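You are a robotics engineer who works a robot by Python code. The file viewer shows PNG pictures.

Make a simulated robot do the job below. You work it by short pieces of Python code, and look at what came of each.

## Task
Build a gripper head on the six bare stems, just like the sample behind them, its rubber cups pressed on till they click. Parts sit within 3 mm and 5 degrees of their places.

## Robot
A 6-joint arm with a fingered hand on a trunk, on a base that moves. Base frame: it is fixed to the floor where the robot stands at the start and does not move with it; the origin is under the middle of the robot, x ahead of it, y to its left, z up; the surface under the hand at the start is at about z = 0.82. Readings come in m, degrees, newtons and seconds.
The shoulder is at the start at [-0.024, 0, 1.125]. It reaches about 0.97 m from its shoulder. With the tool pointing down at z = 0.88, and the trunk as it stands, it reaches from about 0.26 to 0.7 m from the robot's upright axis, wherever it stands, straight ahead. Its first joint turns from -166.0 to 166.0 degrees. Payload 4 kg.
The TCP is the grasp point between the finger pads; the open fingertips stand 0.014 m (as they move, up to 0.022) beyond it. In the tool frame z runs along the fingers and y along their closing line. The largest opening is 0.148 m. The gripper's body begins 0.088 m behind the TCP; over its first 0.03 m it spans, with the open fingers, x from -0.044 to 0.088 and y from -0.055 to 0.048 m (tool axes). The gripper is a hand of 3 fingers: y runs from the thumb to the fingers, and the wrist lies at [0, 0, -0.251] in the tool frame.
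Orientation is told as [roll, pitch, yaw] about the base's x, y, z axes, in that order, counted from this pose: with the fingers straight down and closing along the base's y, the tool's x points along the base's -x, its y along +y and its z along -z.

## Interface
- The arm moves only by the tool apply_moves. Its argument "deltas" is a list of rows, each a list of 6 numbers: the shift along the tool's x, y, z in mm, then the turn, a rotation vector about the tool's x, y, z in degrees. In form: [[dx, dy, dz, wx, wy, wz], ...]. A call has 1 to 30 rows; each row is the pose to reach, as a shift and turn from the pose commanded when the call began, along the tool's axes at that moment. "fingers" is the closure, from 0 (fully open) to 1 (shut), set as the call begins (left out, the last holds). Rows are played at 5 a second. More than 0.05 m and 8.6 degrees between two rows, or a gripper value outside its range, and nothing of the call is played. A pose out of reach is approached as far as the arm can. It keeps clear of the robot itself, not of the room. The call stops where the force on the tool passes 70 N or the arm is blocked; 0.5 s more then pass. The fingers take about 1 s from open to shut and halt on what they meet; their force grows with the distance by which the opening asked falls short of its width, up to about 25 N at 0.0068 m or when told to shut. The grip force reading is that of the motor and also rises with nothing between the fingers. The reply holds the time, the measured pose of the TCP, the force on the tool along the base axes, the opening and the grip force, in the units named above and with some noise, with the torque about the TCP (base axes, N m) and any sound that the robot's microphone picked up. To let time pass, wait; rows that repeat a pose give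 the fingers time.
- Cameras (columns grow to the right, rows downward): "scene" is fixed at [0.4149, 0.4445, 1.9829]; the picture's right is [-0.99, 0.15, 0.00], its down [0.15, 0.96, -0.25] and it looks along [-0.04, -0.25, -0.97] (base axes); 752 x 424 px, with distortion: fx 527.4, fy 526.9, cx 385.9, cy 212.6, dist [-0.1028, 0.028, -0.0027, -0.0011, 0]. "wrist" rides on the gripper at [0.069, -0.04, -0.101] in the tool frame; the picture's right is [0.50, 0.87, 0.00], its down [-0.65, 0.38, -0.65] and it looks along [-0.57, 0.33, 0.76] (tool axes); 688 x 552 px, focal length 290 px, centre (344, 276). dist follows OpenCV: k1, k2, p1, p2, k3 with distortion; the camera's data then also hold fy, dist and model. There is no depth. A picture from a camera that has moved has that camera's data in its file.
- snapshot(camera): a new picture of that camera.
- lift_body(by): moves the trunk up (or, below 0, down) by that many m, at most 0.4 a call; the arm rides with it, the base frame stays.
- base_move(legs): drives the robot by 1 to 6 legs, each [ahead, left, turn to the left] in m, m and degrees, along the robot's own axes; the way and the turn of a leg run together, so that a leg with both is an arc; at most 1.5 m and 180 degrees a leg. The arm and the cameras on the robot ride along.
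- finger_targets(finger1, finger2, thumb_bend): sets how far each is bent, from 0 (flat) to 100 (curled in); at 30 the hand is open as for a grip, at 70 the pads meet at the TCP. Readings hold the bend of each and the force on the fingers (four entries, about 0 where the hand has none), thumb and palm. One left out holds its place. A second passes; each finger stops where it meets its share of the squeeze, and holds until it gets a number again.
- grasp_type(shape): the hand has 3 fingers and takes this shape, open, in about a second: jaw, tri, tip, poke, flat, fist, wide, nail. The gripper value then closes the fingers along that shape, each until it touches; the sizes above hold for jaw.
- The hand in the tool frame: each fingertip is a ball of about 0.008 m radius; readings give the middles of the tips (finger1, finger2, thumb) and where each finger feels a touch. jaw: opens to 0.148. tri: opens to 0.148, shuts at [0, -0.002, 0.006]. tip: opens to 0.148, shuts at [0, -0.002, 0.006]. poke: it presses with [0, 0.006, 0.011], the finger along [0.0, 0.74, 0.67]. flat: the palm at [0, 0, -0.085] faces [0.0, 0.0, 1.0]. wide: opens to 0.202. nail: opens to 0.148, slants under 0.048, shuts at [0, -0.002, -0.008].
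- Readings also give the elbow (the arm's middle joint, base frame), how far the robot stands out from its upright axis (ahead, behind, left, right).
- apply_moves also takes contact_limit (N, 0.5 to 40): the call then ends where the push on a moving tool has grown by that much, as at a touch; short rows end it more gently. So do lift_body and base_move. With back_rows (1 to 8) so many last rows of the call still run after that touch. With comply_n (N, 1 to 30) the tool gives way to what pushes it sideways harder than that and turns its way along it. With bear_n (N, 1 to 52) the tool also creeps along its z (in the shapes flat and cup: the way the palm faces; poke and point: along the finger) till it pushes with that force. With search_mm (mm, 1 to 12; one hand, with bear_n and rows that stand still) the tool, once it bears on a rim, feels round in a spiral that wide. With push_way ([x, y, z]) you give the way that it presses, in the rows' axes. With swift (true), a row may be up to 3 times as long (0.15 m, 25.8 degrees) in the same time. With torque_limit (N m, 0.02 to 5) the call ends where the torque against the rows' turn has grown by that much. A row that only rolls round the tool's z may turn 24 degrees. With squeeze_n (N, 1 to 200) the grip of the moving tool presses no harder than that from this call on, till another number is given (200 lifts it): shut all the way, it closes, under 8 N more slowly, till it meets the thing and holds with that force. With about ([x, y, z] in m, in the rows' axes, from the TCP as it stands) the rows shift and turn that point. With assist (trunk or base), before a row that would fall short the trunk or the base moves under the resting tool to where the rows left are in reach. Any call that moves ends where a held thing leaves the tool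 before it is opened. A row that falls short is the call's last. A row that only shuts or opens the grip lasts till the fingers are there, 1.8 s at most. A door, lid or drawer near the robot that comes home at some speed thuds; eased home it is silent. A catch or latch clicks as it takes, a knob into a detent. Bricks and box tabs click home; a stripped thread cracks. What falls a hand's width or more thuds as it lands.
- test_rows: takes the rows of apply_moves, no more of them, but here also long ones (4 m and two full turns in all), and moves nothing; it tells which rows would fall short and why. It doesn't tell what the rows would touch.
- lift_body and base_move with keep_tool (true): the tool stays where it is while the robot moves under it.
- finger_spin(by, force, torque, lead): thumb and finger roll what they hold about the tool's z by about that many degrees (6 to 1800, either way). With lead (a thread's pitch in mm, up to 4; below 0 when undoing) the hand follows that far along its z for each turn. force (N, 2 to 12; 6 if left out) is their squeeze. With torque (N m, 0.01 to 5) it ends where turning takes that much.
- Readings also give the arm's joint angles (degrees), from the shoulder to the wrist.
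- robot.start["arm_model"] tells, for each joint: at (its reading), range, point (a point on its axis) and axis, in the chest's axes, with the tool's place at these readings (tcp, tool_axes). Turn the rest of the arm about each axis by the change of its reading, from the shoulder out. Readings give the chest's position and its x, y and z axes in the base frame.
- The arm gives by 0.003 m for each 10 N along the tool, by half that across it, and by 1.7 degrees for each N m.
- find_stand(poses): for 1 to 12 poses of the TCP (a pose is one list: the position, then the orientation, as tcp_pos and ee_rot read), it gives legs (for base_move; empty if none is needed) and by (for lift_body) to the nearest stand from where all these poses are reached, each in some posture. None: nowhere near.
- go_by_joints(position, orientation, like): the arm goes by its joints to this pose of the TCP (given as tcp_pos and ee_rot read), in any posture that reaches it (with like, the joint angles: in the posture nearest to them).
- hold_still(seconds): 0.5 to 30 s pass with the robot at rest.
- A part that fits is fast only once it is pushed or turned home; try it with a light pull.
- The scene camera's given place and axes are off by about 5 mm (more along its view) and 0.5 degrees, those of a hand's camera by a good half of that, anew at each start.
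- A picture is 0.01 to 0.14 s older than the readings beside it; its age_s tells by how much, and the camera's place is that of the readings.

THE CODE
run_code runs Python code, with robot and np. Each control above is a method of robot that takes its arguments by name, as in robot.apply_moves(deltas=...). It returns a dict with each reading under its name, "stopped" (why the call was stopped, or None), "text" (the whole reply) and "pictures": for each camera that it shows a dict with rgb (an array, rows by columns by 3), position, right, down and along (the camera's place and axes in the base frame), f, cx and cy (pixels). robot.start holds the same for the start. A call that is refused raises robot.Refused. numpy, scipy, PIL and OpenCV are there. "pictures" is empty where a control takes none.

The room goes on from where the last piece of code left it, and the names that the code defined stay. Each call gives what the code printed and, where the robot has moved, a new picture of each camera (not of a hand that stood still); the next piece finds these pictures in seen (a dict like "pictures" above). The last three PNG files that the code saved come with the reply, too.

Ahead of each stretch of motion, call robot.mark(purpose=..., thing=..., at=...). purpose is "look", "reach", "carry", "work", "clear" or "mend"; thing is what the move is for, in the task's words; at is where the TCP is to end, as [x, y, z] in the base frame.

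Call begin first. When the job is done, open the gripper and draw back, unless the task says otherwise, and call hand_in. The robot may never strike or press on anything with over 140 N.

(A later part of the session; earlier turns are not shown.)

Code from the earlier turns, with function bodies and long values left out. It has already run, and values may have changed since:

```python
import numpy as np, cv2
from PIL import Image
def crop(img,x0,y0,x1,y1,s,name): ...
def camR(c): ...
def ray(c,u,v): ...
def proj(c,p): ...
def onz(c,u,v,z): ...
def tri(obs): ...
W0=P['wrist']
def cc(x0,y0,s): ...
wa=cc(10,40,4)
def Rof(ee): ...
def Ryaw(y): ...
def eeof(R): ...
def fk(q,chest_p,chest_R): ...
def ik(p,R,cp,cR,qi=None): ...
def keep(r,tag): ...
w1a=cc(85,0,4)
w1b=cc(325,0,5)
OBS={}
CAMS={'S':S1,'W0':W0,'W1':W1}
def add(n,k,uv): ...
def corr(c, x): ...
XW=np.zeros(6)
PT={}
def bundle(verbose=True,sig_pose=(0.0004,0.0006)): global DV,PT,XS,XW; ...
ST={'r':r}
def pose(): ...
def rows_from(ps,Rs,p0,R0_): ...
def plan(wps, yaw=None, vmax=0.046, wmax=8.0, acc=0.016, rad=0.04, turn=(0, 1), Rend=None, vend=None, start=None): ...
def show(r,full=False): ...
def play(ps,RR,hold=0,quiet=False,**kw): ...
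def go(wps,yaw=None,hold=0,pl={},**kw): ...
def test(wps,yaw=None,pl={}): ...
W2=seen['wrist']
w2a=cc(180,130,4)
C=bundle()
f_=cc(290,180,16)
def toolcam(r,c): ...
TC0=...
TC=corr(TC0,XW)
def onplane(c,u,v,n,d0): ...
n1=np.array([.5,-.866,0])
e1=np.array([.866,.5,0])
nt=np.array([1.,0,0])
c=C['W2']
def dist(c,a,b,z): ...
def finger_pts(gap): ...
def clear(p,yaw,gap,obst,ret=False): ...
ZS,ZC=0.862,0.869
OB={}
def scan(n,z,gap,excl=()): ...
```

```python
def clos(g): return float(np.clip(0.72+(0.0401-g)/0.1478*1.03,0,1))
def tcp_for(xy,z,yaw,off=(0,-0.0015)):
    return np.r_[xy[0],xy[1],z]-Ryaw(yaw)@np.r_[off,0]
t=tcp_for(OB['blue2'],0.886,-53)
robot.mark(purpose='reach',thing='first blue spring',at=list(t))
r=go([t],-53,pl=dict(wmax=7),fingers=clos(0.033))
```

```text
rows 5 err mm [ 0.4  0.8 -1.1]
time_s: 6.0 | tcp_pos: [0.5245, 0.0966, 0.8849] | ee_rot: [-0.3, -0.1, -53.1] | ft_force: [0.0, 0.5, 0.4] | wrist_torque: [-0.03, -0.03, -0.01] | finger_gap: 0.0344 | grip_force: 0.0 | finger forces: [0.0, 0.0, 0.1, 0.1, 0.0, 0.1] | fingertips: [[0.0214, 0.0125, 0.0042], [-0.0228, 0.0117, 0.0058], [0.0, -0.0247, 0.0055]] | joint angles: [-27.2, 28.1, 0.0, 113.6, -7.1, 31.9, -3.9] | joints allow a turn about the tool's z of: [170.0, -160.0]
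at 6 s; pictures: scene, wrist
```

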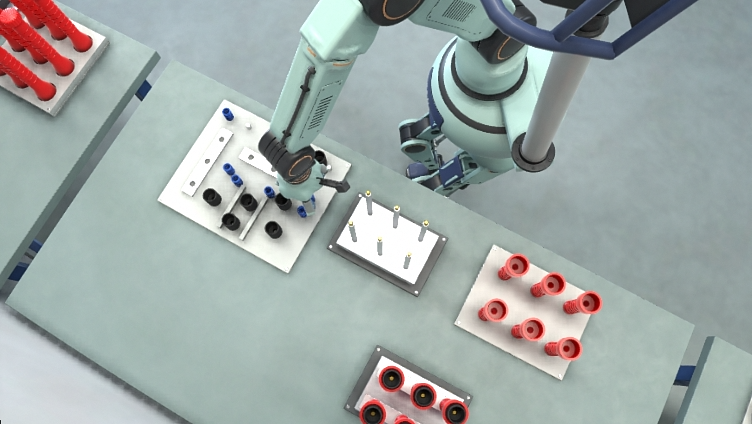

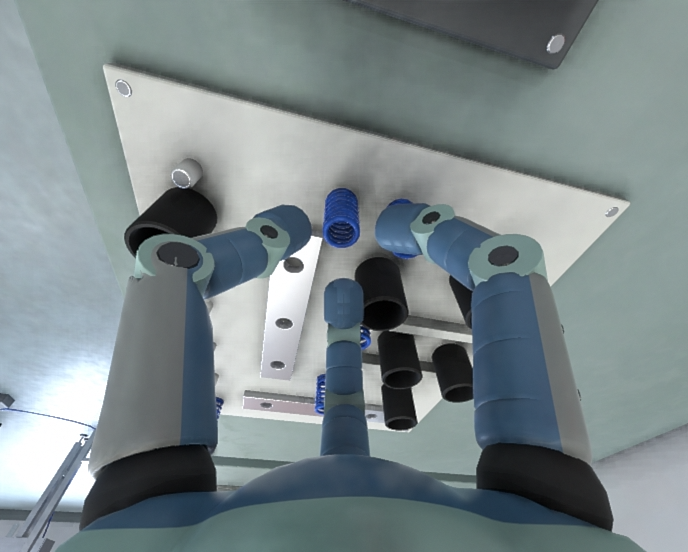

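```python
from PIL import ImageDraw
def circ(cx,cy,z,r,n=48): 
    a=np.linspace(0,2*np.pi,n+1);return np.stack([cx+r*np.cos(a),cy+r*np.sin(a),np.full(n+1,z)],1)
def overlay(c,box,s,curves,name,gain=1.0,gamma=1.0):
    x0,y0,x1,y1=box;a=c['rgb'][y0:y1,x0:x1].astype(float)/255
    a=(np.clip(a*gain,0,1)**gamma*255).astype(np.uint8)
    im=Image.fromarray(a).resize(((x1-x0)*s,(y1-y0)*s),Image.BICUBIC);d=ImageDraw.Draw(im)
    for cv_,col in curves:
        uv=np.atleast_2d(proj(c,cv_));xy=[((u-x0+.5)*s-.5,(v-y0+.5)*s-.5) for u,v in uv]
        if len(xy)==1: d.line([xy[0][0]-6,xy[0][1],xy[0][0]+6,xy[0][1]],fill=col);d.line([xy[0][0],xy[0][1]-6,xy[0][0],xy[0][1]+6],fill=col)
        else: d.line(xy,fill=col,width=1)
    im.save(name)
W3=seen['wrist'];CAMS['W3']=W3;c=corr(W3,XW)
x,y=OB['blue2'][:2]
overlay(c,(300,175,390,265),12,[(circ(x,y,ZS,0.0095),'yellow'),(circ(x,y,0.828,0.0095),'red'),(circ(x,y,ZS,0.0065),'yellow')],'a.png',gamma=0.7)
overlay(c,(100,0,640,440),2,[(PT[n],'red') for n in PT if proj(c,PT[n])[0]>0 and (PT[n]-c['position'])@c['along']>0.02],'b.png')
```

```text
at 6 s; pictures: a.png, b.png
```

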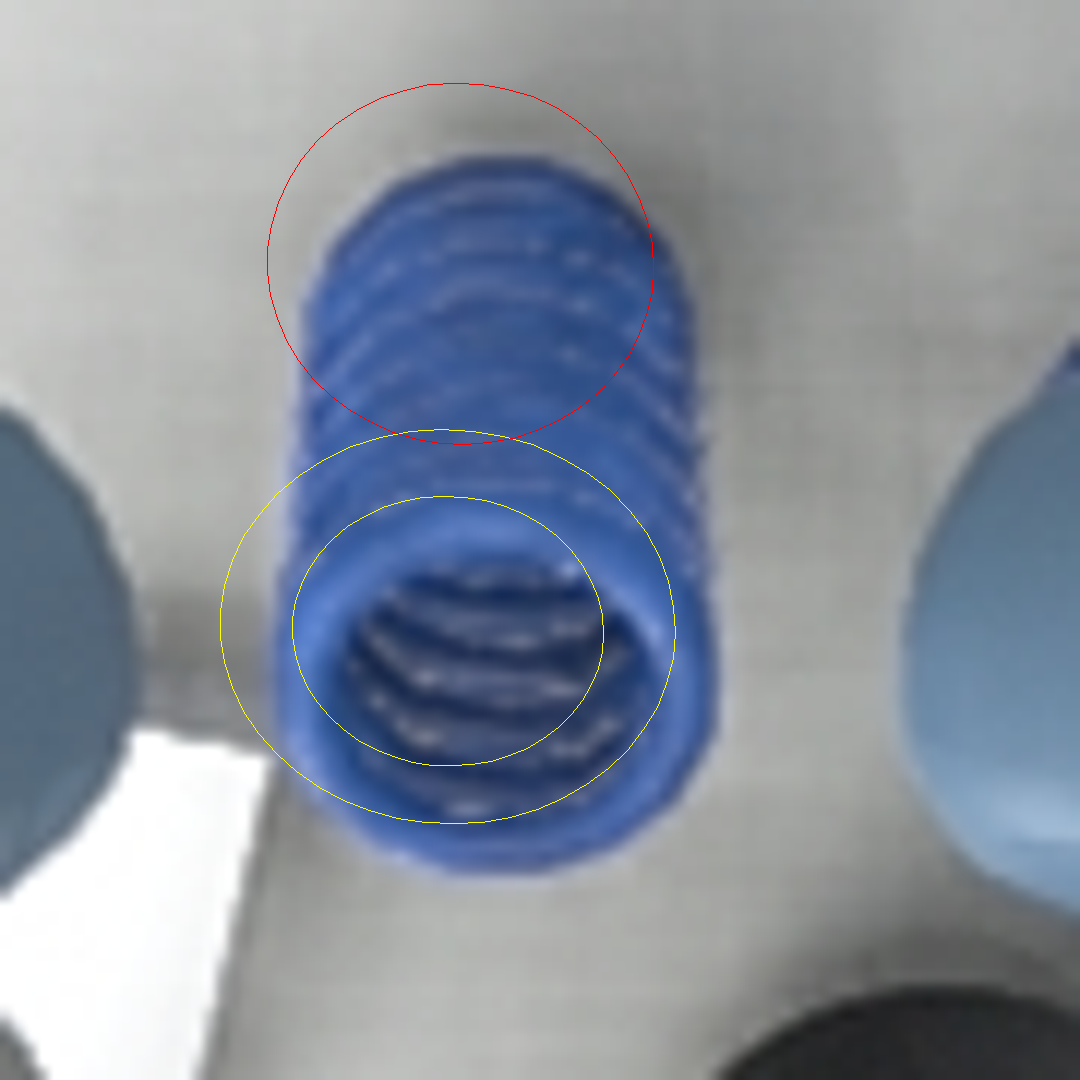

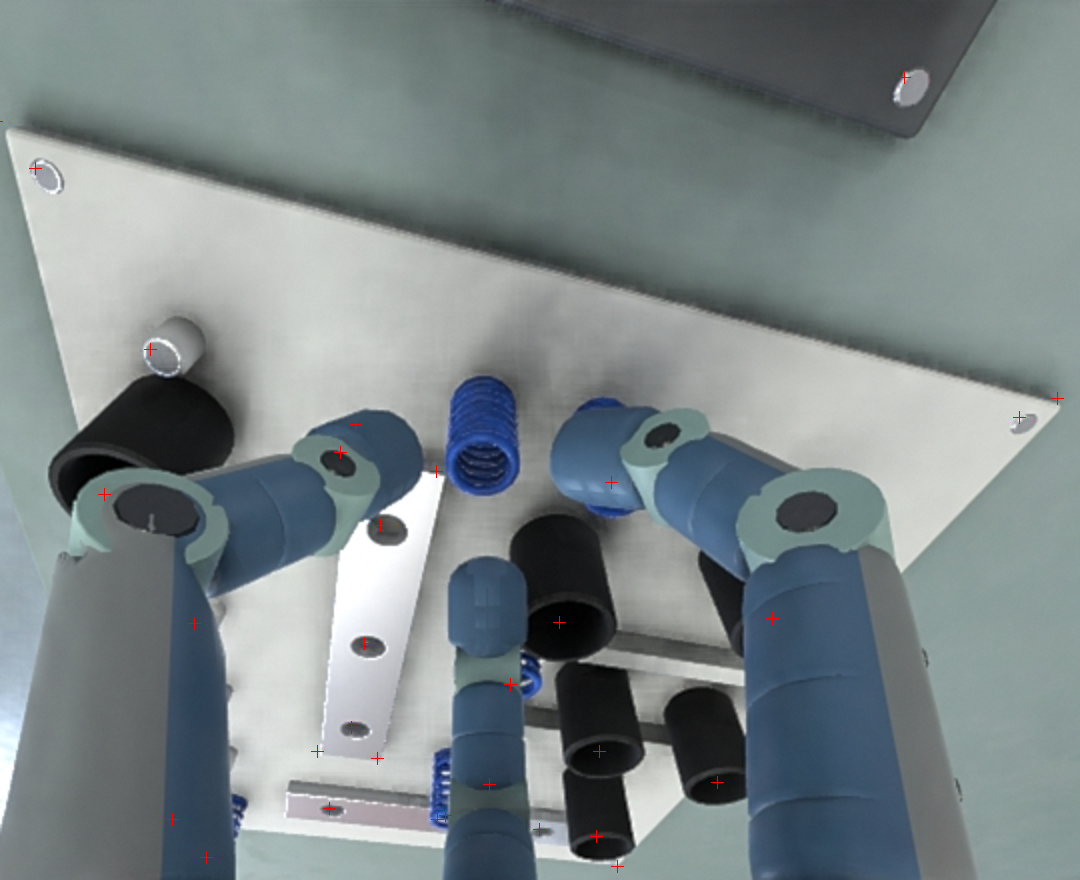

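```python
for i in range(4):
    s=robot.snapshot(camera='wrist')['pictures']['wrist']
    g0=cv2.cvtColor(W3['rgb'],cv2.COLOR_RGB2GRAY)[20:200,100:600].astype(np.float32);g1=cv2.cvtColor(s['rgb'],cv2.COLOR_RGB2GRAY)[20:200,100:600].astype(np.float32)
    print(s['position'],s['along'],s['right'],s['age_s'],cv2.phaseCorrelate(g0,g1),np.abs(g0-g1).mean())
print(W3['position'],W3['along'],W3['right'])
print({k:v for k,v in toolcam(ST['r'],W3).items() if k!='rgb'})
crop(W3['rgb'],100,55,220,205,7,'a.png');crop(W3['rgb'],230,230,490,440,5,'b.png');crop(W3['rgb'],530,20,640,230,5,'c.png')
```

```text
[0.4529 0.1289 0.9864] [ 0.6    -0.2619 -0.7559] [ 0.3929  0.9196 -0.0069] 0.023 ((0.010953954919898479, 0.0007017848228656476), 0.9688146643744575) 11.498834
[0.4529 0.1289 0.9864] [ 0.6    -0.2619 -0.7559] [ 0.3929  0.9196 -0.0069] 0.023 ((0.004788807919339888, 0.0005011080431955861), 0.9659217711554633) 10.115322
[0.4529 0.1289 0.9864] [ 0.6    -0.2619 -0.7559] [ 0.3929  0.9196 -0.0069] 0.023 ((-0.0021717306008781634, 0.0042244875304362495), 0.9701521813286675) 8.490434
[0.4529 0.1289 0.9864] [ 0.6    -0.2619 -0.7559] [ 0.3929  0.9196 -0.0069] 0.023 ((0.016119214654708003, -0.005759145922681341), 0.9703224691602919) 4.3581333
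[0.4529 0.1289 0.9864] [ 0.6    -0.2619 -0.7559] [ 0.3929  0.9196 -0.0069]
{'position': array([ 0.0686, -0.0384, -0.1014]), 'right': array([0.4995, 0.8664, 0.0015]), 'down': array([-0.6537,  0.3779, -0.6555]), 'along': array([-0.5684,  0.3265,  0.7552]), 'f': 289.6, 'cx': 344.0, 'cy': 276.0, 'age_s': 0.023}
at 6 s; pictures: a.png, b.png, c.png
```

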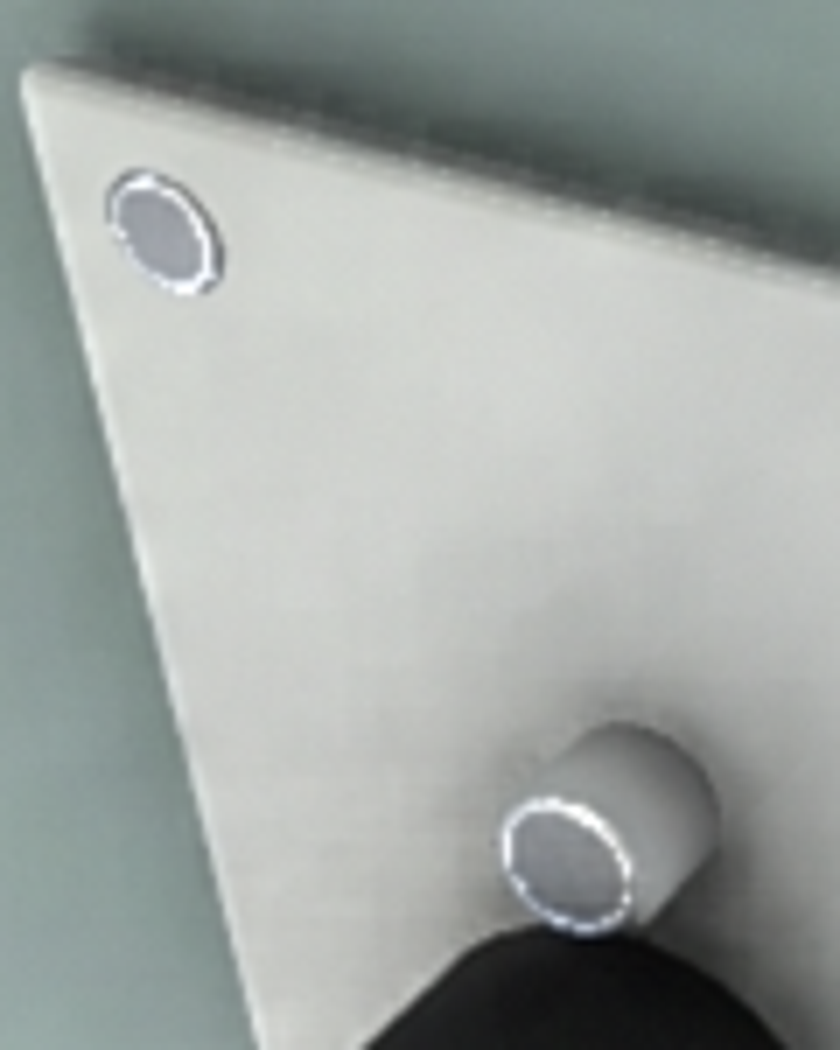

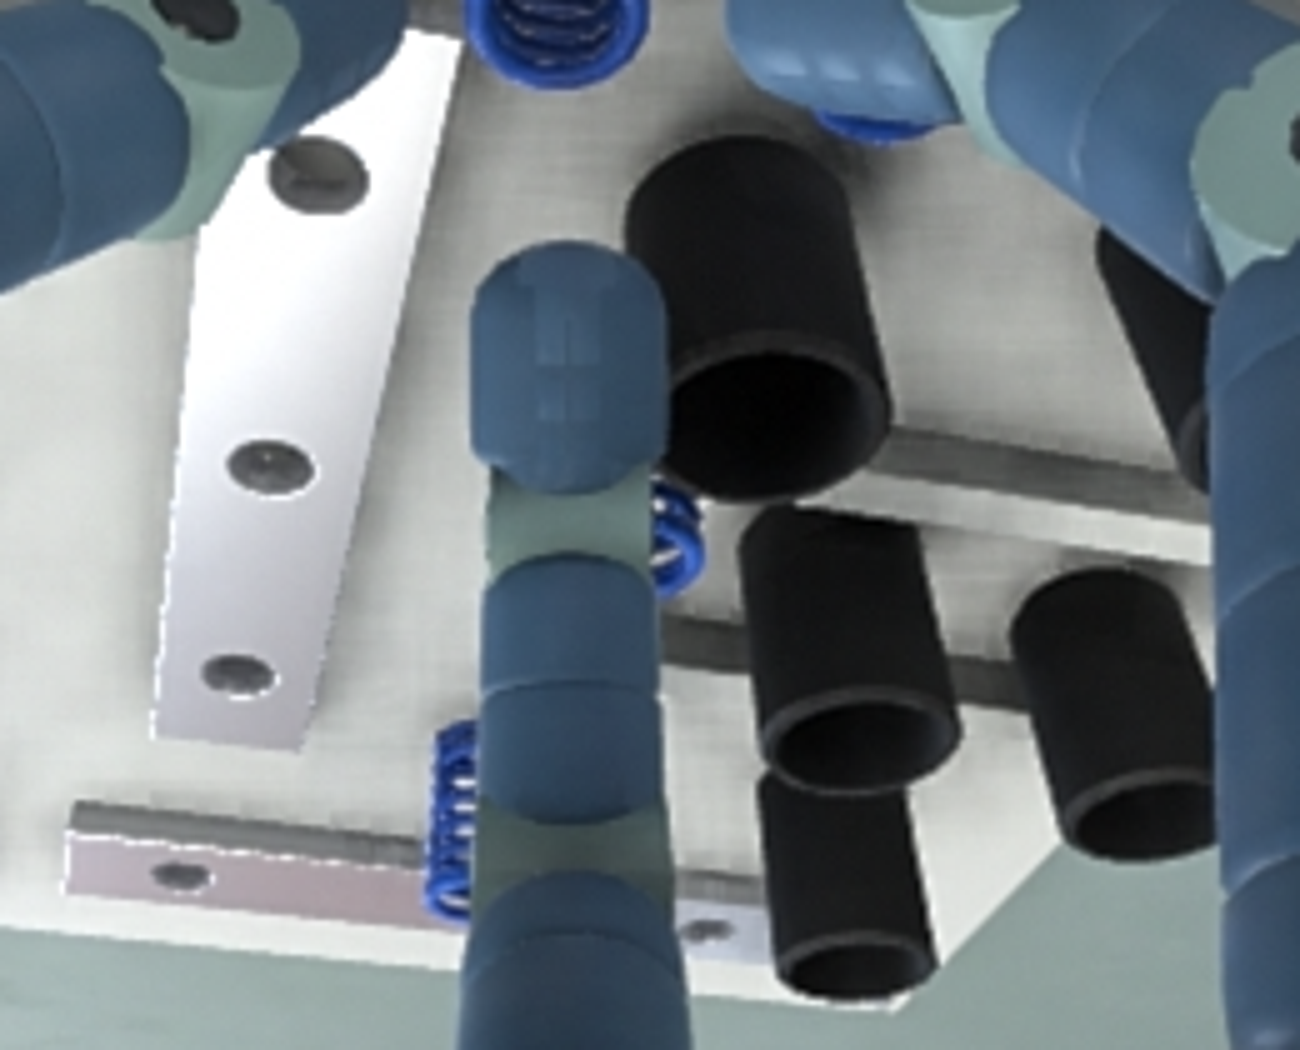

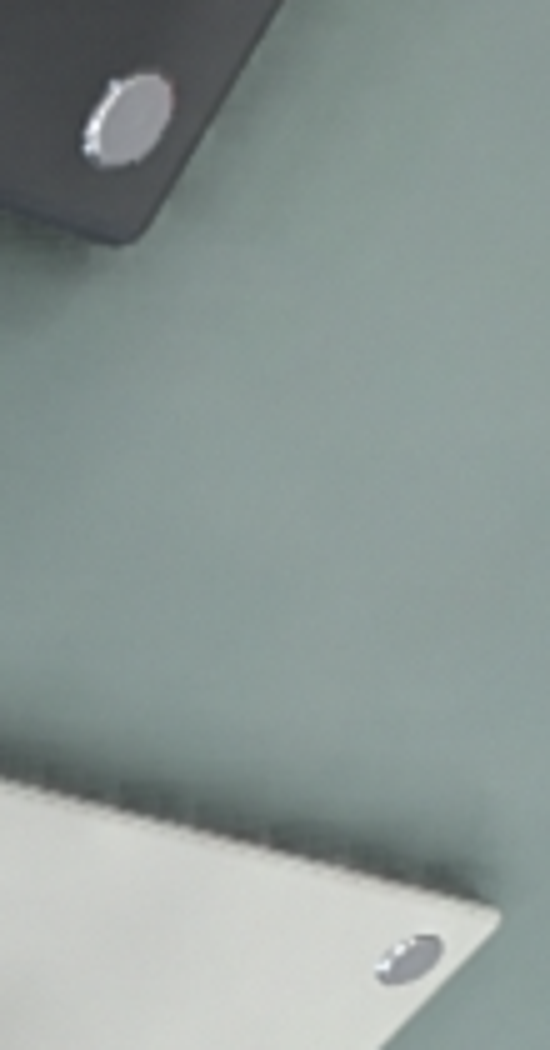

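```python
f_=cc(100,55,7);add('tray screw1','W3',f_(163,235));add('pegL','W3',f_(567,866));add('tray c1','W3',f_(26,74))
f_=cc(230,230,5)
for n,uv in {'bar1 hole':(318,176),'b1h2':(270,468),'b1h1':(239,676),'b2h2':(470,900),'bar2 hole':(182,876),'b2h3':(709,930),'cupC':(860,740),'cupB':(857,964),'bar1 cB':(463,41),'bar1 cC':(152,737),'bar1 cD':(302,751)}.items():
    if n!='b2h2': add(n,'W3',f_(*uv))
f_=cc(530,20,5);add('base screw B1','W3',f_(131,120));add('tray screw2','W3',f_(410,960));add('tray c2','W3',f_(502,916))
add('blue2n','W3',cc(300,175,12)(497,692));add('blue2n','S',cc(290,180,16)(306,250))
C=bundle(sig_pose=(0.0007,0.0018))
for k,v in DV.items(): print(k,np.degrees(v[:3]),v[3:]*1000)
```

```text
XW [-0.0246  0.1828  0.362 ] [-2.0201  2.2716  0.1434] sd [0.1688 0.214  0.2374] [1.8098 2.7223 2.5422]
XS [ 0.0977  0.3341 -0.2723] [1.9053 4.2607 5.3016]
A1 [0.398  0.1537 1.0189] [1.7 1.6 3.5] [('S', 0.4), ('W0', 0.2), ('W1', 0.2)]
A3 [0.2987 0.2279 1.0212] [1.8 1.8 4.2] [('S', 0.1), ('W0', 0.0)]
B1 [0.4387 0.2076 1.0182] [1.8 1.7 3.5] [('S', 0.3), ('W0', 0.2), ('W1', 0.1)]
B2 [0.389  0.2447 1.0195] [1.9 1.8 3.5] [('S', 0.2), ('W0', 0.0), ('W1', 0.1)]
B3 [0.3395 0.2817 1.0202] [1.9 1.9 3.5] [('S', 0.4), ('W0', 0.1), ('W1', 0.2)]
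plate c A3 [0.2581 0.2266 0.8692] [1.9 1.9 5.3] [('S', 0.1), ('W0', 0.0)]
plate c B3 [0.3281 0.3207 0.8686] [2.1 2.  4.5] [('S', 0.2), ('W0', 0.1)]
base screw A1 [0.4139 0.0991 0.8287] [1.9 1.7 4. ] [('S', 0.1), ('W0', 0.1), ('W1', 0.1)]
base screw A3 [0.2433 0.2275 0.8316] [1.9 2.  5.8] [('S', 0.1), ('W0', 0.0)]
base screw B3 [0.3228 0.3343 0.8294] [2.2 2.1 4.7] [('S', 0.0), ('W0', 0.0)]
tray c1 [0.4228 0.0211 0.827 ] [1.8 1.7 3.5] [('S', 0.6), ('W0', 0.4), ('W2', 0.1), ('W3', 0.1)]
tray c2 [0.595  0.2518 0.8273] [2.3 2.1 3.5] [('S', 0.6), ('W0', 0.1), ('W1', 0.2), ('W2', 0.2), ('W3', 0.2)]
tray c3 [ 0.7059 -0.1912  0.827 ] [2.9 2.7 4.4] [('S', 0.2), ('W0', 0.2), ('W1', 0.3)]
bar1 hole [0.5508 0.0468 0.8366] [2.  1.8 3.5] [('S', 0.2), ('W0', 0.2), ('W1', 0.2), ('W2', 0.1), ('W3', 0.1)]
bar2 hole [ 0.7167 -0.0837  0.8355] [2.6 2.3 3.6] [('S', 0.4), ('W0', 0.5), ('W2', 0.2), ('W3', 0.1)]
blue1 top [ 0.6955 -0.1408  0.8607] [2.7 2.5 4.2] [('S', 0.6), ('W0', 0.1), ('W1', 0.2)]
blue2 top [0.5047 0.0711 0.8636] [2.  1.8 4.1] [('S', 0.4), ('W0', 0.2), ('W1', 0.1)]
blue3 top [0.5447 0.1227 0.864 ] [2.1 1.8 3.9] [('S', 0.1), ('W0', 0.2), ('W1', 0.2)]
cup1 top [0.4935 0.009  0.8723] [2.  1.8 4. ] [('S', 0.3), ('W0', 0.1), ('W1', 0.1)]
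cup top [0.6122 0.155  0.8659] [2.3 2.  3.9] [('S', 0.2), ('W0', 0.2), ('W1', 0.1)]
peg [ 0.5632 -0.0418  0.8383] [2.2 2.  4.2] [('S', 0.8), ('W0', 0.2), ('W1', 0.0)]
red top [0.1842 0.4047 0.9552] [2.3 2.4 4.1] [('S', 0.5), ('W0', 0.1)]
red tray c [0.2533 0.4137 0.8311] [2.4 2.4 4.7] [('S', 0.4), ('W0', 0.2)]
sample cup [0.4041 0.4953 1.0519] [2.6 2.4 3.6] [('S', 0.6), ('W0', 0.3)]
sample cup2 [0.4446 0.5475 1.0518] [2.8 2.5 3.6] [('S', 0.1), ('W0', 0.1)]
sample screw [0.4219 0.4429 0.8267] [2.6 2.3 4.4] [('S', 0.0), ('W0', 0.0)]
A2 [0.3483 0.1908 1.0197] [1.8 1.7 4.1] [('W0', 0.0), ('S', 0.1)]
base screw B1 [0.4943 0.2064 0.8291] [2.1 1.9 3.5] [('W1', 0.4), ('S', 0.3), ('W2', 0.3), ('W3', 0.2)]
plate c A1 [0.4087 0.1132 0.8662] [1.8 1.7 3.9] [('W1', 0.1), ('W0', 0.1)]
plate c B1 [0.4798 0.2082 0.8638] [2.1 1.8 4.2] [('W1', 0.2), ('S', 0.5)]
tray c4 [0.877  0.0411 0.8297] [3.2 2.8 4.3] [('S', 0.1), ('W1', 0.1)]
b1h1 [ 0.6512 -0.028   0.8357] [2.3 2.1 3.5] [('S', 0.1), ('W1', 0.1), ('W2', 0.1), ('W3', 0.0)]
b1h2 [0.6013 0.0092 0.8356] [2.2 1.9 3.5] [('S', 0.2), ('W1', 0.1), ('W2', 0.2), ('W3', 0.4)]
b2h2 [ 0.754  -0.0344  0.8353] [2.7 2.3 3.6] [('S', 0.4), ('W1', 0.2), ('W2', 0.1)]
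b2h3 [0.7917 0.0158 0.8346] [2.8 2.4 3.6] [('S', 0.1), ('W1', 0.2), ('W3', 0.1)]
blue4 top [0.6134 0.0672 0.8643] [2.4 2.  4.5] [('S', 0.2), ('W1', 0.1)]
blue5 top [0.6854 0.0283 0.8594] [2.7 2.2 4.6] [('S', 0.3), ('W1', 0.2)]
blue6 top [ 0.7012 -0.0016  0.8612] [2.5 2.2 3.5] [('S', 0.6), ('W1', 0.3), ('W2', 0.0)]
cupB [0.7428 0.0613 0.8682] [2.7 2.3 3.5] [('S', 0.5), ('W1', 0.7), ('W3', 0.1)]
cupC [0.6613 0.085  0.8689] [2.3 2.  3.4] [('S', 0.2), ('W1', 0.4), ('W2', 0.2), ('W3', 0.1)]
cupD [0.7041 0.1231 0.8691] [2.6 2.2 3.5] [('S', 0.6), ('W1', 0.6), ('W2', 0.1)]
cupE [0.5845 0.0946 0.8689] [2.1 1.9 3.4] [('S', 0.1), ('W1', 0.0), ('W2', 0.0)]
pegL [0.4744 0.0253 0.8422] [1.9 1.7 3.5] [('W2', 0.3), ('W1', 0.3), ('S', 0.5), ('W3', 0.2)]
bar1 cA [0.5216 0.0502 0.837 ] [2.1 1.8 3.8] [('W2', 0.1), ('W1', 0.1)]
bar1 cB [0.5392 0.0739 0.8365] [2.1 1.8 3.6] [('W2', 0.3), ('W1', 0.6), ('W0', 0.3), ('W3', 0.2)]
bar1 cC [ 0.6633 -0.0554  0.8356] [2.5 2.1 3.6] [('W2', 0.1), ('W1', 0.4), ('W3', 0.3)]
bar1 cD [ 0.6798 -0.0308  0.8358] [2.5 2.1 3.6] [('W2', 0.2), ('W1', 0.1), ('W3', 0.3)]
tray screw1 [0.4329 0.0232 0.8295] [1.8 1.7 3.5] [('W2', 0.0), ('W0', 0.0), ('W3', 0.0)]
tray screw2 [0.5972 0.2422 0.8276] [2.4 2.1 3.5] [('W2', 0.1), ('W1', 0.2), ('W0', 0.4), ('W3', 0.1)]
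blue2n [0.525  0.0932 0.8628] [2.2 1.9 3.8] [('W3', 0.0), ('S', 0.1)]
W0 [ 0.0056  0.0042 -0.0004] [0.0032 0.1205 0.0839]
W1 [ 0.0212  0.0477 -0.0473] [-0.056  -0.0687 -0.4105]
W2 [-0.0086 -0.017   0.1239] [0.5428 0.7354 0.4463]
W3 [-0.0215 -0.0108 -0.0068] [-0.6322 -0.6047 -0.0985]
at 6 s; pictures: none, as the robot has not moved
```

```python
TC=corr(TC0,XW)
uv=cc(300,175,12)(497,692)
print(onz(TC,*uv,0.0222),onz(corr(TC0,np.r_[0,0.006,0.006,-0.0007,0.001,0]),*uv,0.0222))
p,R=pose()
t=np.array([0.5250,0.0955,0.859])
robot.mark(purpose='reach',thing='first blue spring',at=list(t))
r=go([t],contact_limit=4,pl=dict(vmax=0.012,acc=0.01))
```

```text
[-0.002  -0.0022  0.0222] [ 0.0002 -0.0015  0.0222]
rows 3 err mm [-1.9 -1.   0.1]
time_s: 7.4 | tcp_pos: [0.5231, 0.0945, 0.8591] | ee_rot: [0.2, 0.2, -53.1] | ft_force: [0.3, -0.9, 0.1] | wrist_torque: [0.0, 0.0, -0.01] | finger_gap: 0.0344 | grip_force: 0.0 | finger forces: [0.0, 0.0, 0.0, 0.1, 0.0, 0.1] | fingertips: [[0.0214, 0.0125, 0.0042], [-0.0228, 0.0117, 0.0058], [0.0, -0.0247, 0.0055]] | joint angles: [-26.7, 31.1, 0.0, 114.0, -6.9, 28.2, -4.3] | joints allow a turn about the tool's z of: [170.0, -170.0]
at 7 s; pictures: scene, wrist
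```

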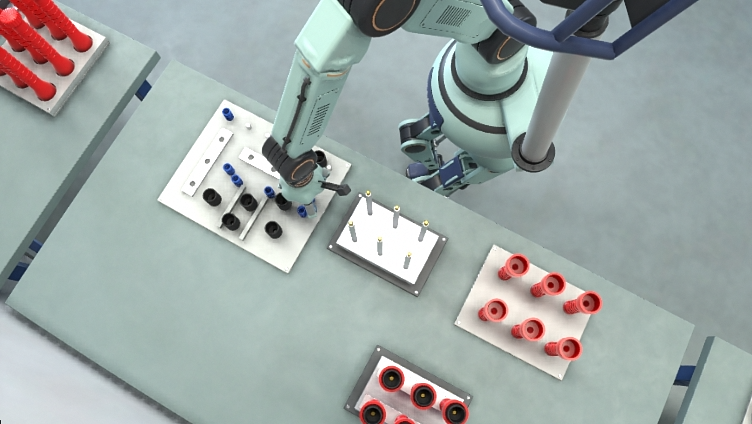

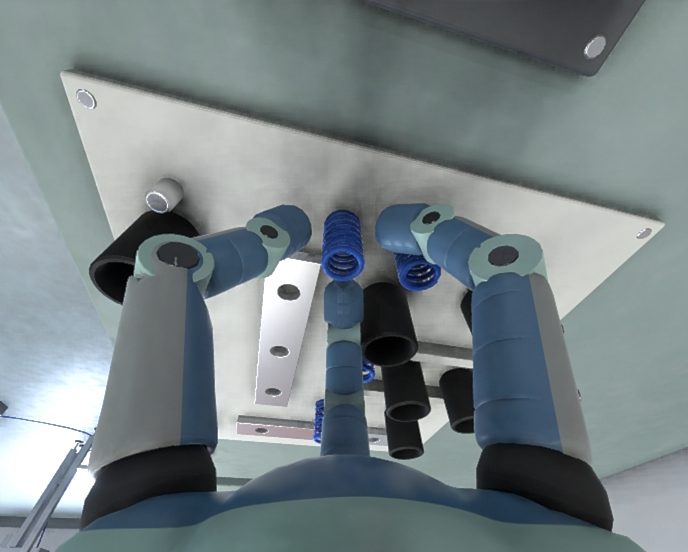

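```python
W4=seen['wrist'];CAMS['W4']=W4;c=corr(W4,XW)
print({k:v for k,v in toolcam(ST['r'],W4).items() if k!='rgb'})
x,y,z=PT['blue2n']
overlay(c,(300,200,390,290),12,[(circ(x,y,z,0.0093),'yellow'),(circ(x,y,0.828,0.0093),'red'),(circ(x,y,z,0.0065),'yellow')],'a.png',gamma=0.7)
def patches(c,names,name,h=14,s=8,cols=5):
    ims=[];meta=[]
    for n in names:
        u,v=proj(c,PT[n] if isinstance(n,str) else n);x0,y0=int(round(u))-h,int(round(v))-h
        pad=np.pad(c['rgb'],((40,40),(40,40),(0,0)));a=pad[y0+40:y0+40+2*h,x0+40:x0+40+2*h]
        im=Image.fromarray(a).resize((2*h*s,2*h*s),Image.BICUBIC);d=ImageDraw.Draw(im)
        X,Y=(u-x0+.5)*s-.5,(v-y0+.5)*s-.5;d.line([X-5,Y,X+5,Y],fill='red');d.line([X,Y-5,X,Y+5],fill='red');d.text((3,3),str(n),fill='red');ims.append(im);meta.append((x0,y0))
    rows=(len(ims)+cols-1)//cols;out=Image.new('RGB',(cols*2*h*s,rows*2*h*s))
    for i,im in enumerate(ims): out.paste(im,((i%cols)*2*h*s,(i//cols)*2*h*s))
    out.save(name)
    def back(X,Y):
        i=int(Y//(2*h*s))*cols+int(X//(2*h*s));x0,y0=meta[i]
        return names[i],(x0+(X%(2*h*s)+.5)/s-.5,y0+(Y%(2*h*s)+.5)/s-.5)
    return back
bk=patches(c,['tray screw1','pegL','base screw B1','tray screw2','bar1 hole','b1h2','b1h1','bar2 hole','b2h3','tray c2'],'b.png')
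```

```text
{'position': array([ 0.0686, -0.0377, -0.1011]), 'right': array([0.4976, 0.8674, 0.0017]), 'down': array([-0.6563,  0.3778, -0.6531]), 'along': array([-0.5671,  0.324 ,  0.7573]), 'f': 289.6, 'cx': 344.0, 'cy': 276.0, 'age_s': 0.023}
at 7 s; pictures: a.png, b.png
```

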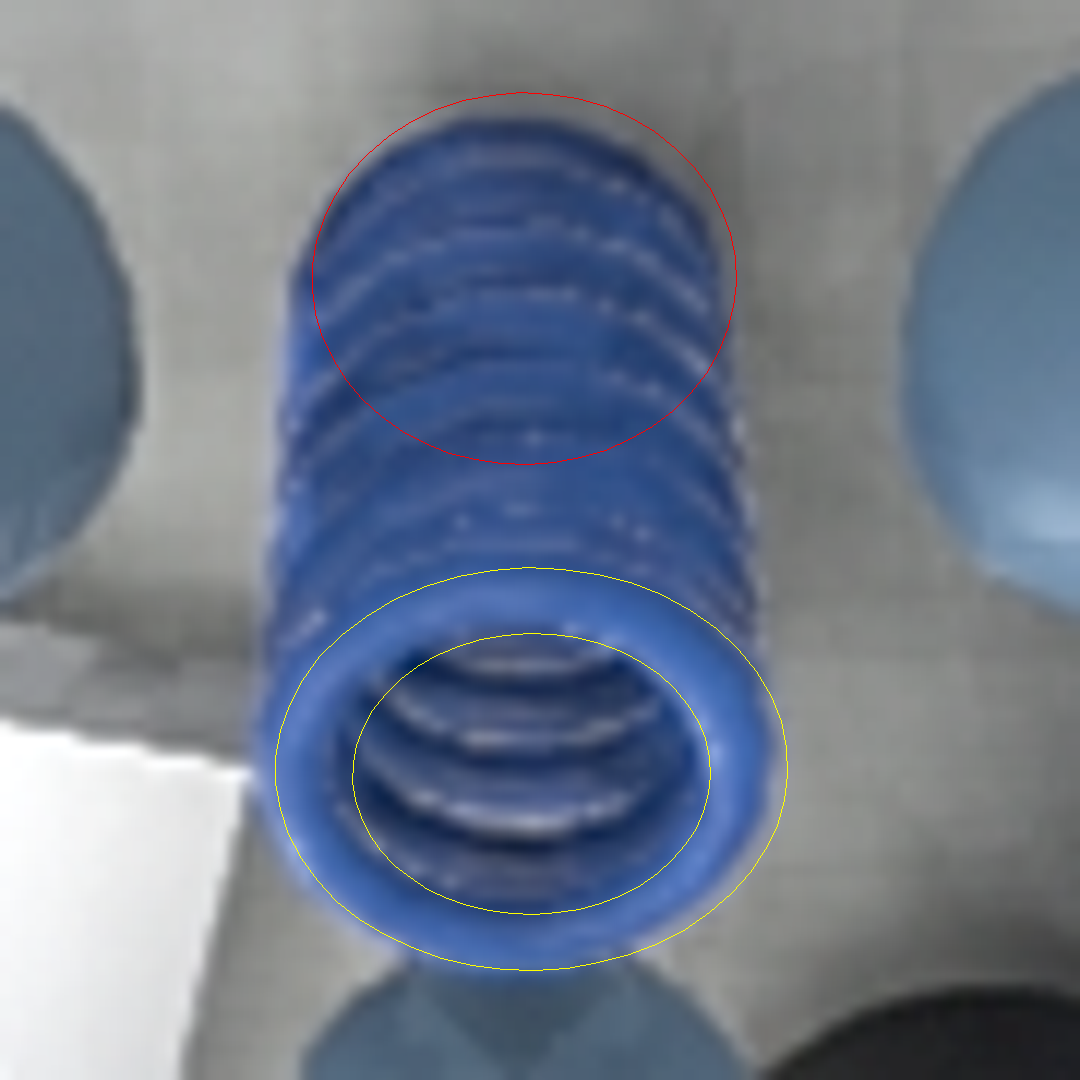

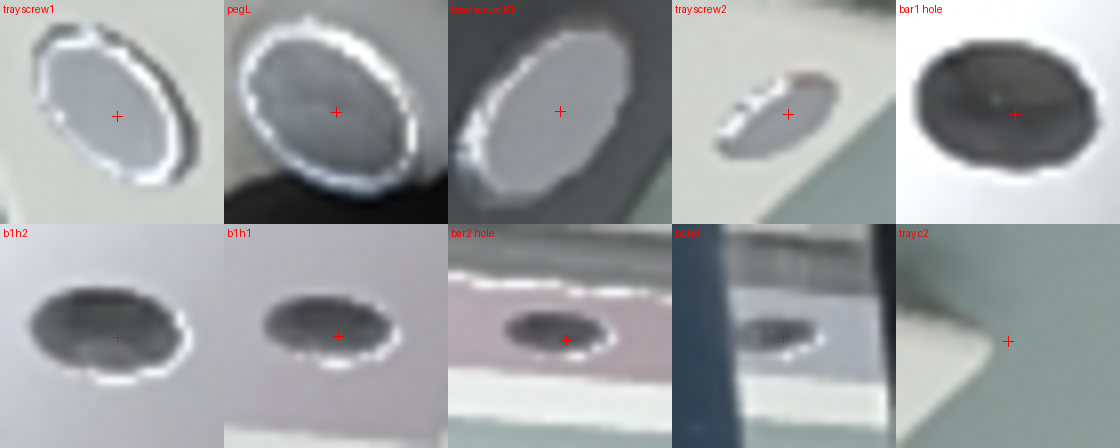

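```python
for XY in [(111,105),(328,106),(555,114),(780,118),(1009,107),(110,334),(332,330),(559,334)]:
    n,uv=bk(*XY);add(n,'W4',uv)
add('blue2n','W4',cc(300,200,12)(514,770))
def raw(rows,quiet=False,**kw):
    r=robot.apply_moves(deltas=[[float(x) for x in w] for w in rows],**kw);ST['r']=r
    if not quiet: show(r)
    return r
r=raw([[0,0,0,0,0,0]],fingers=1.0,squeeze_n=8)
print(r['text'])
```

```text
time_s: 8.7 | tcp_pos: [0.5229, 0.0945, 0.8591] | ee_rot: [0.2, 0.2, -53.1] | ft_force: [-0.4, -0.2, 0.3] | mean force: [-0.21, -0.03, 0.14] | wrist_torque: [0.0, -0.01, -0.01] | finger_gap: 0.0149 | grip_force: 5.9 | finger forces: [3.8, 5.2, 0.0, 0.1, 5.1, 0.1] | fingertips: [[0.0145, 0.0086, 0.0047], [-0.0122, 0.0075, 0.0062], [0.0001, -0.0144, 0.006]] | touch: [[0.0097, 0.005, 0.0053], [-0.0084, 0.0037, 0.0058], [-0.0016, -0.0084, 0.0063]] | joint angles: [-26.7, 31.1, 0.0, 114.0, -6.9, 28.2, -4.3] | joints allow a turn about the tool's z of: [170.0, -170.0]
time_s: 8.7
tcp_pos: [0.5229, 0.0945, 0.8591]
ee_rot: [0.2, 0.2, -53.1]
ft_force: [-0.4, -0.2, 0.3]
mean force: [-0.21, -0.03, 0.14]
wrist_torque: [0.0, -0.01, -0.01]
finger_gap: 0.0149
grip_force: 5.9
shape: jaw
bend: [65.0, 66.0, 66.0]
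finger forces: [3.8, 5.2, 0.0, 0.1, 5.1, 0.1]
fingertips: [[0.0145, 0.0086, 0.0047], [-0.0122, 0.0075, 0.0062], [0.0001, -0.0144, 0.006]]
touch: [[0.0097, 0.005, 0.0053], [-0.0084, 0.0037, 0.0058], [-0.0016, -0.0084, 0.0063]]
joint angles: [-26.7, 31.1, 0.0, 114.0, -6.9, 28.2, -4.3]
elbow: [0.3555, -0.0087, 1.394]
joints allow a turn about the tool's z of: [170.0, -170.0]
trunk travel left (down, up): [-0.275, 0.042]
robot x, y, heading: [0.1425, -0.1101, -0.0]
stands out: [0.443, 0.278, 0.337, 0.26]
chest position: [0.0864, -0.1117, 1.1294]
chest axes: [[0.9912, 0.0, -0.1323], [0.0, 1.0, 0.0], [0.1323, 0.0, 0.9912]]
at 9 s; pictures: scene, wrist
```

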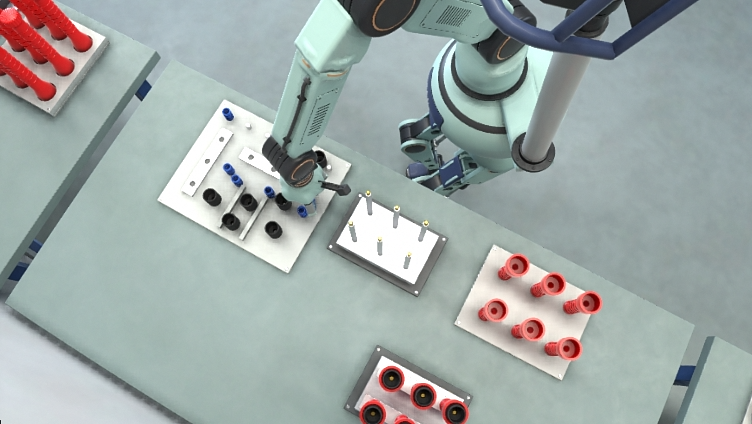

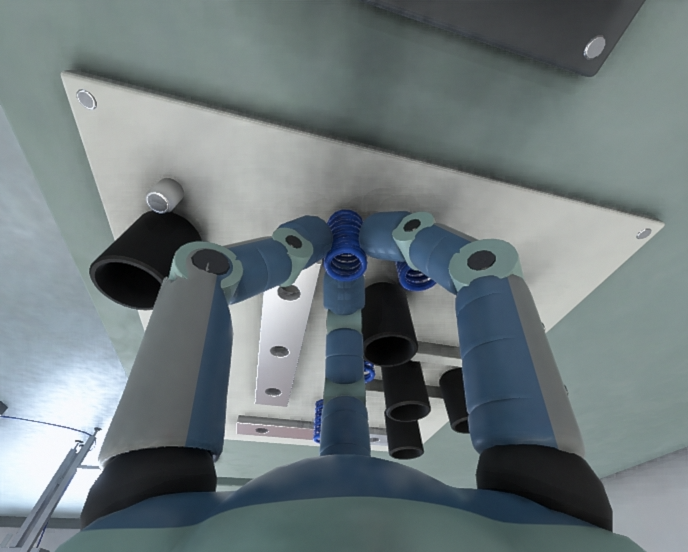

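```python
print({k:v for k,v in toolcam(ST['r'],seen['wrist']).items() if k!='rgb'}, seen['wrist']['position'],W4['position'])
p,R=pose()
t=np.r_[PT['A1'][:2],1.074]
robot.mark(purpose='carry',thing='first blue spring',at=list(t))
r=go([[p[0],p[1],1.085],t],-37,pl=dict(rad=0.07,turn=(0.15,0.9)))
```

```text
{'position': array([ 0.0686, -0.0376, -0.1011]), 'right': array([0.4976, 0.8673, 0.0016]), 'down': array([-0.6562,  0.3776, -0.6532]), 'along': array([-0.5672,  0.324 ,  0.7572]), 'f': 289.6, 'cx': 344.0, 'cy': 276.0, 'age_s': 0.03} [0.4516 0.1263 0.9603] [0.4517 0.1262 0.9603]
rows 10 err mm [ 1.4 -0.3  2.1]
time_s: 11.2 | tcp_pos: [0.3994, 0.1534, 1.0761] | ee_rot: [-0.2, 0.0, -37.1] | ft_force: [0.4, -0.1, 0.2] | wrist_torque: [-0.02, 0.01, -0.02] | finger_gap: 0.0145 | grip_force: 5.7 | finger forces: [4.3, 5.6, 0.0, 0.0, 5.4, 0.1] | fingertips: [[0.0137, 0.0082, 0.005], [-0.0129, 0.0071, 0.0054], [0.0001, -0.0144, 0.006]] | touch: [[0.009, 0.0045, 0.0051], [-0.0087, 0.0035, 0.0058], [-0.0012, -0.0086, 0.0053]] | joint angles: [-46.0, 1.4, 0.0, 118.0, -6.6, 55.6, -3.5] | joints allow a turn about the tool's z of: [170.0, -170.0]
at 11 s; pictures: scene, wrist
```

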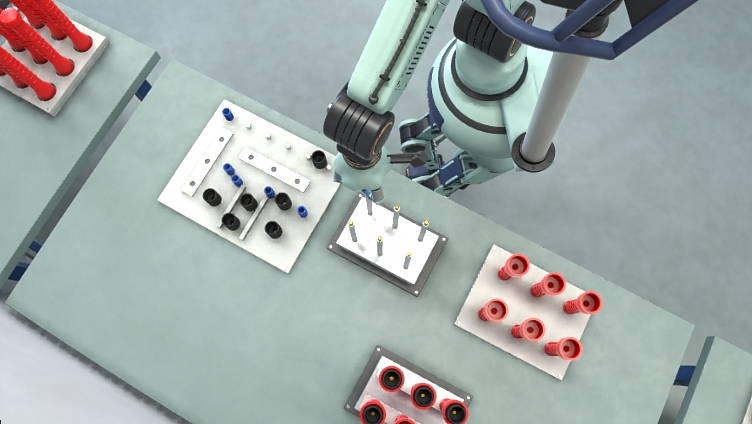

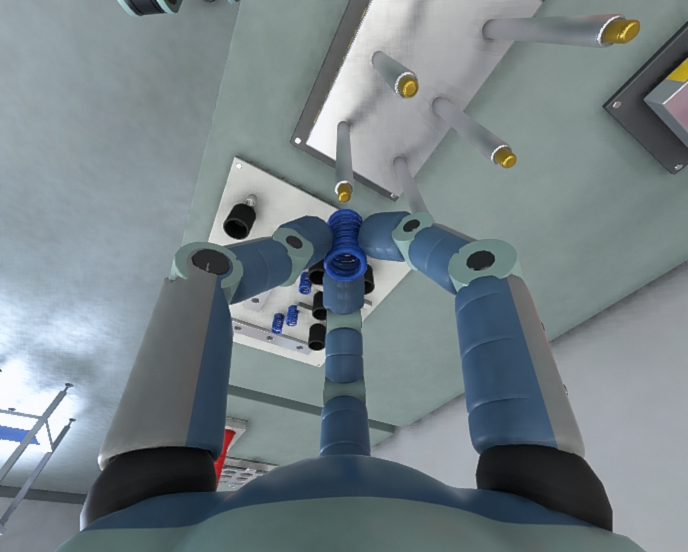

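```python
W5=seen['wrist'];CAMS['W5']=W5;c=corr(W5,XW)
print({k:v for k,v in toolcam(ST['r'],W5).items() if k!='rgb'})
bk=patches(c,['A1','A2','B2','B3','base screw A1','base screw B1','tray screw1','sample screw','plate c A1','cup1 top'],'b.png',h=18,s=7)
crop(W5['rgb'],310,170,380,290,10,'a.png');crop(W5['rgb'],470,0,660,60,7,'c.png')
```

```text
{'position': array([ 0.0684, -0.0392, -0.1003]), 'right': array([ 0.4998,  0.8661, -0.0011]), 'down': array([-0.656 ,  0.3778, -0.6533]), 'along': array([-0.5655,  0.3273,  0.7571]), 'f': 289.6, 'cx': 344.0, 'cy': 276.0, 'age_s': 0.015}
at 11 s; pictures: b.png, a.png, c.png
```

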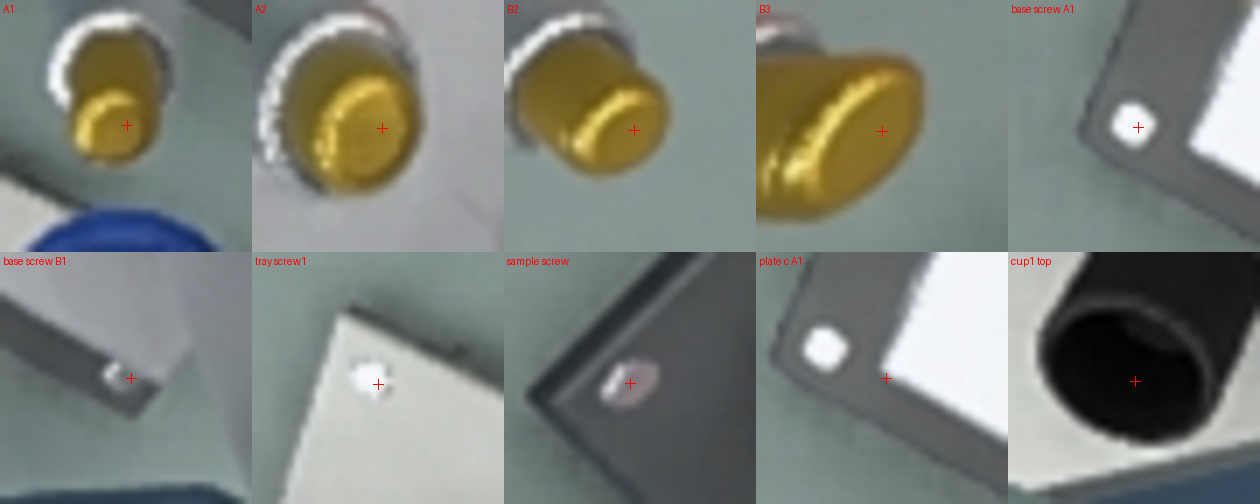

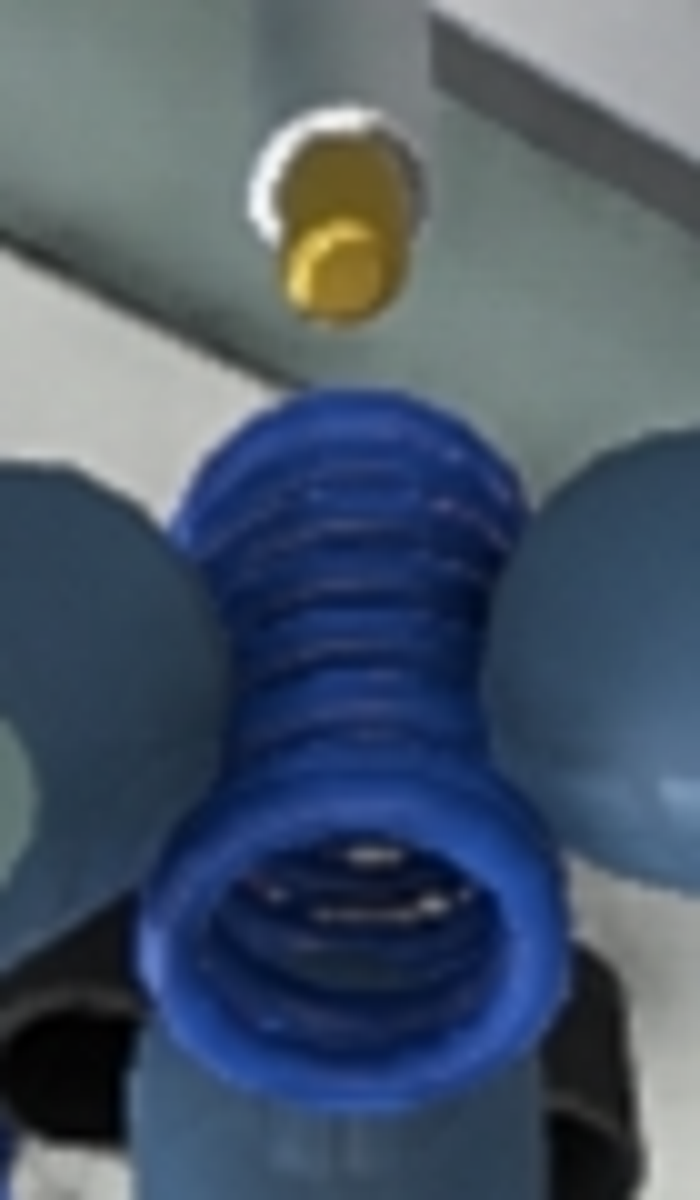

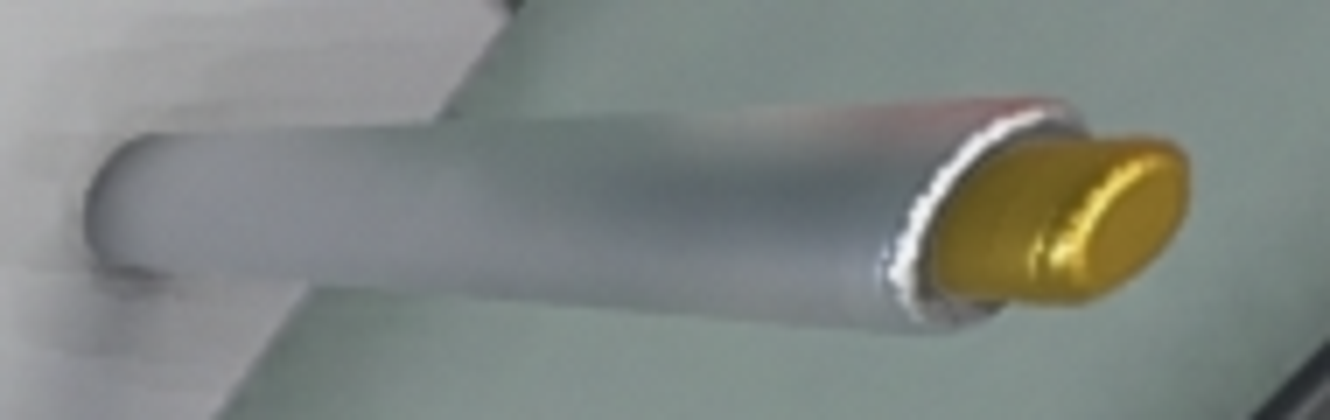

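```python
for XY in [(115,128),(367,129),(621,134),(869,133),(1133,124),(372,379),(633,385),(880,370),(1124,374)]:
    n,uv=bk(*XY);add(n,'W5',uv)
C=bundle(verbose=False,sig_pose=(0.0007,0.0018))
for n in ['A1','A2','A3','B1','B2','B3','blue2n','bar1 hole','tray screw1','plate c A1']: print(n,PT[n],[(k,round(float(np.linalg.norm(proj(C[k],PT[n])-[u,v])),1)) for k,u,v in OBS[n]])
for k,v in DV.items(): print(k,np.degrees(v[:3]),v[3:]*1000)
def tocam(c,p): return camR(c)@(np.array(p)-c['position'])
def fromcam(c,q): return c['position']+camR(c).T@q
q4=tocam(C['W4'],PT['blue2n']);print('spring top in cam, before grip',q4)
uvs=cc(310,170,10)(356,940);print(uvs)
top4=onz(C['W4'],*uvs,PT['blue2n'][2]);q=tocam(C['W4'],top4);ax=camR(C['W4'])@np.array([0,0,-1.])
top5=fromcam(C['W5'],q);ax5=camR(C['W5']).T@ax
print('top',top5,'axis',ax5,'bottom-stem',(top5+ax5*0.032-PT['A1'])*1000)
c=C['W5'];bt=top5+ax5*0.032;x,y,z=PT['A1']
overlay(c,(310,170,380,290),10,[(circ(*top5,0.0093),'yellow'),(circ(*top5,0.0066),'yellow'),(circ(*bt,0.0093),'red'),(circ(x,y,z,0.003),'cyan'),(circ(x,y,z-0.011,0.005),'cyan')],'a.png',gamma=0.7)
```

```text
XW [-0.1179  0.283   0.3731] [-1.7231  1.0245 -0.5929] sd [0.1461 0.1933 0.2251] [1.3849 2.2698 2.421 ]
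XS [ 0.0148  0.3404 -0.3012] [2.9808 2.813  5.8045]
A1 [0.3968 0.1539 1.0193] [('S', 0.4), ('W0', 0.1), ('W1', 0.3), ('W5', 0.1)]
A2 [0.3472 0.1909 1.0194] [('W0', 0.1), ('S', 0.1), ('W5', 0.0)]
A3 [0.2975 0.228  1.0212] [('S', 0.1), ('W0', 0.0)]
B1 [0.4374 0.2078 1.0182] [('S', 0.3), ('W0', 0.2), ('W1', 0.1)]
B2 [0.3878 0.2448 1.0197] [('S', 0.2), ('W0', 0.1), ('W1', 0.0), ('W5', 0.1)]
B3 [0.3382 0.2819 1.0202] [('S', 0.3), ('W0', 0.1), ('W1', 0.2), ('W5', 0.0)]
blue2n [0.5239 0.0936 0.8622] [('W3', 0.2), ('S', 0.2), ('W4', 0.1)]
bar1 hole [0.5497 0.0474 0.8363] [('S', 0.2), ('W0', 0.2), ('W1', 0.2), ('W2', 0.2), ('W3', 0.0), ('W4', 0.1)]
tray screw1 [0.4318 0.0239 0.8291] [('W2', 0.0), ('W0', 0.1), ('W3', 0.1), ('W4', 0.1), ('W5', 0.1)]
plate c A1 [0.4075 0.1136 0.865 ] [('W1', 0.1), ('W0', 0.3), ('W5', 0.2)]
W0 [ 0.0101 -0.0115  0.0465] [-0.1706  0.1771 -0.0866]
W1 [ 0.037   0.0242 -0.0191] [-0.0483 -0.0833 -0.3489]
W2 [ 0.0021 -0.0322  0.1702] [0.431  0.6519 0.5343]
W3 [ 0.0091 -0.0092  0.0494] [-1.1676 -0.6519 -0.0951]
W4 [-0.0285  0.0127 -0.0993] [ 0.0043  0.085  -0.0709]
W5 [-0.047   0.0451 -0.0657] [ 0.42   -0.122   0.1077]
spring top in cam, before grip [-0.0007 -0.0054  0.1267]
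(345.15, 263.55)
top [0.3999 0.1537 1.0781] axis [-0.0003 -0.0042 -1.    ] bottom-stem [ 3.1086 -0.3455 26.8484]
at 11 s; pictures: a.png
```

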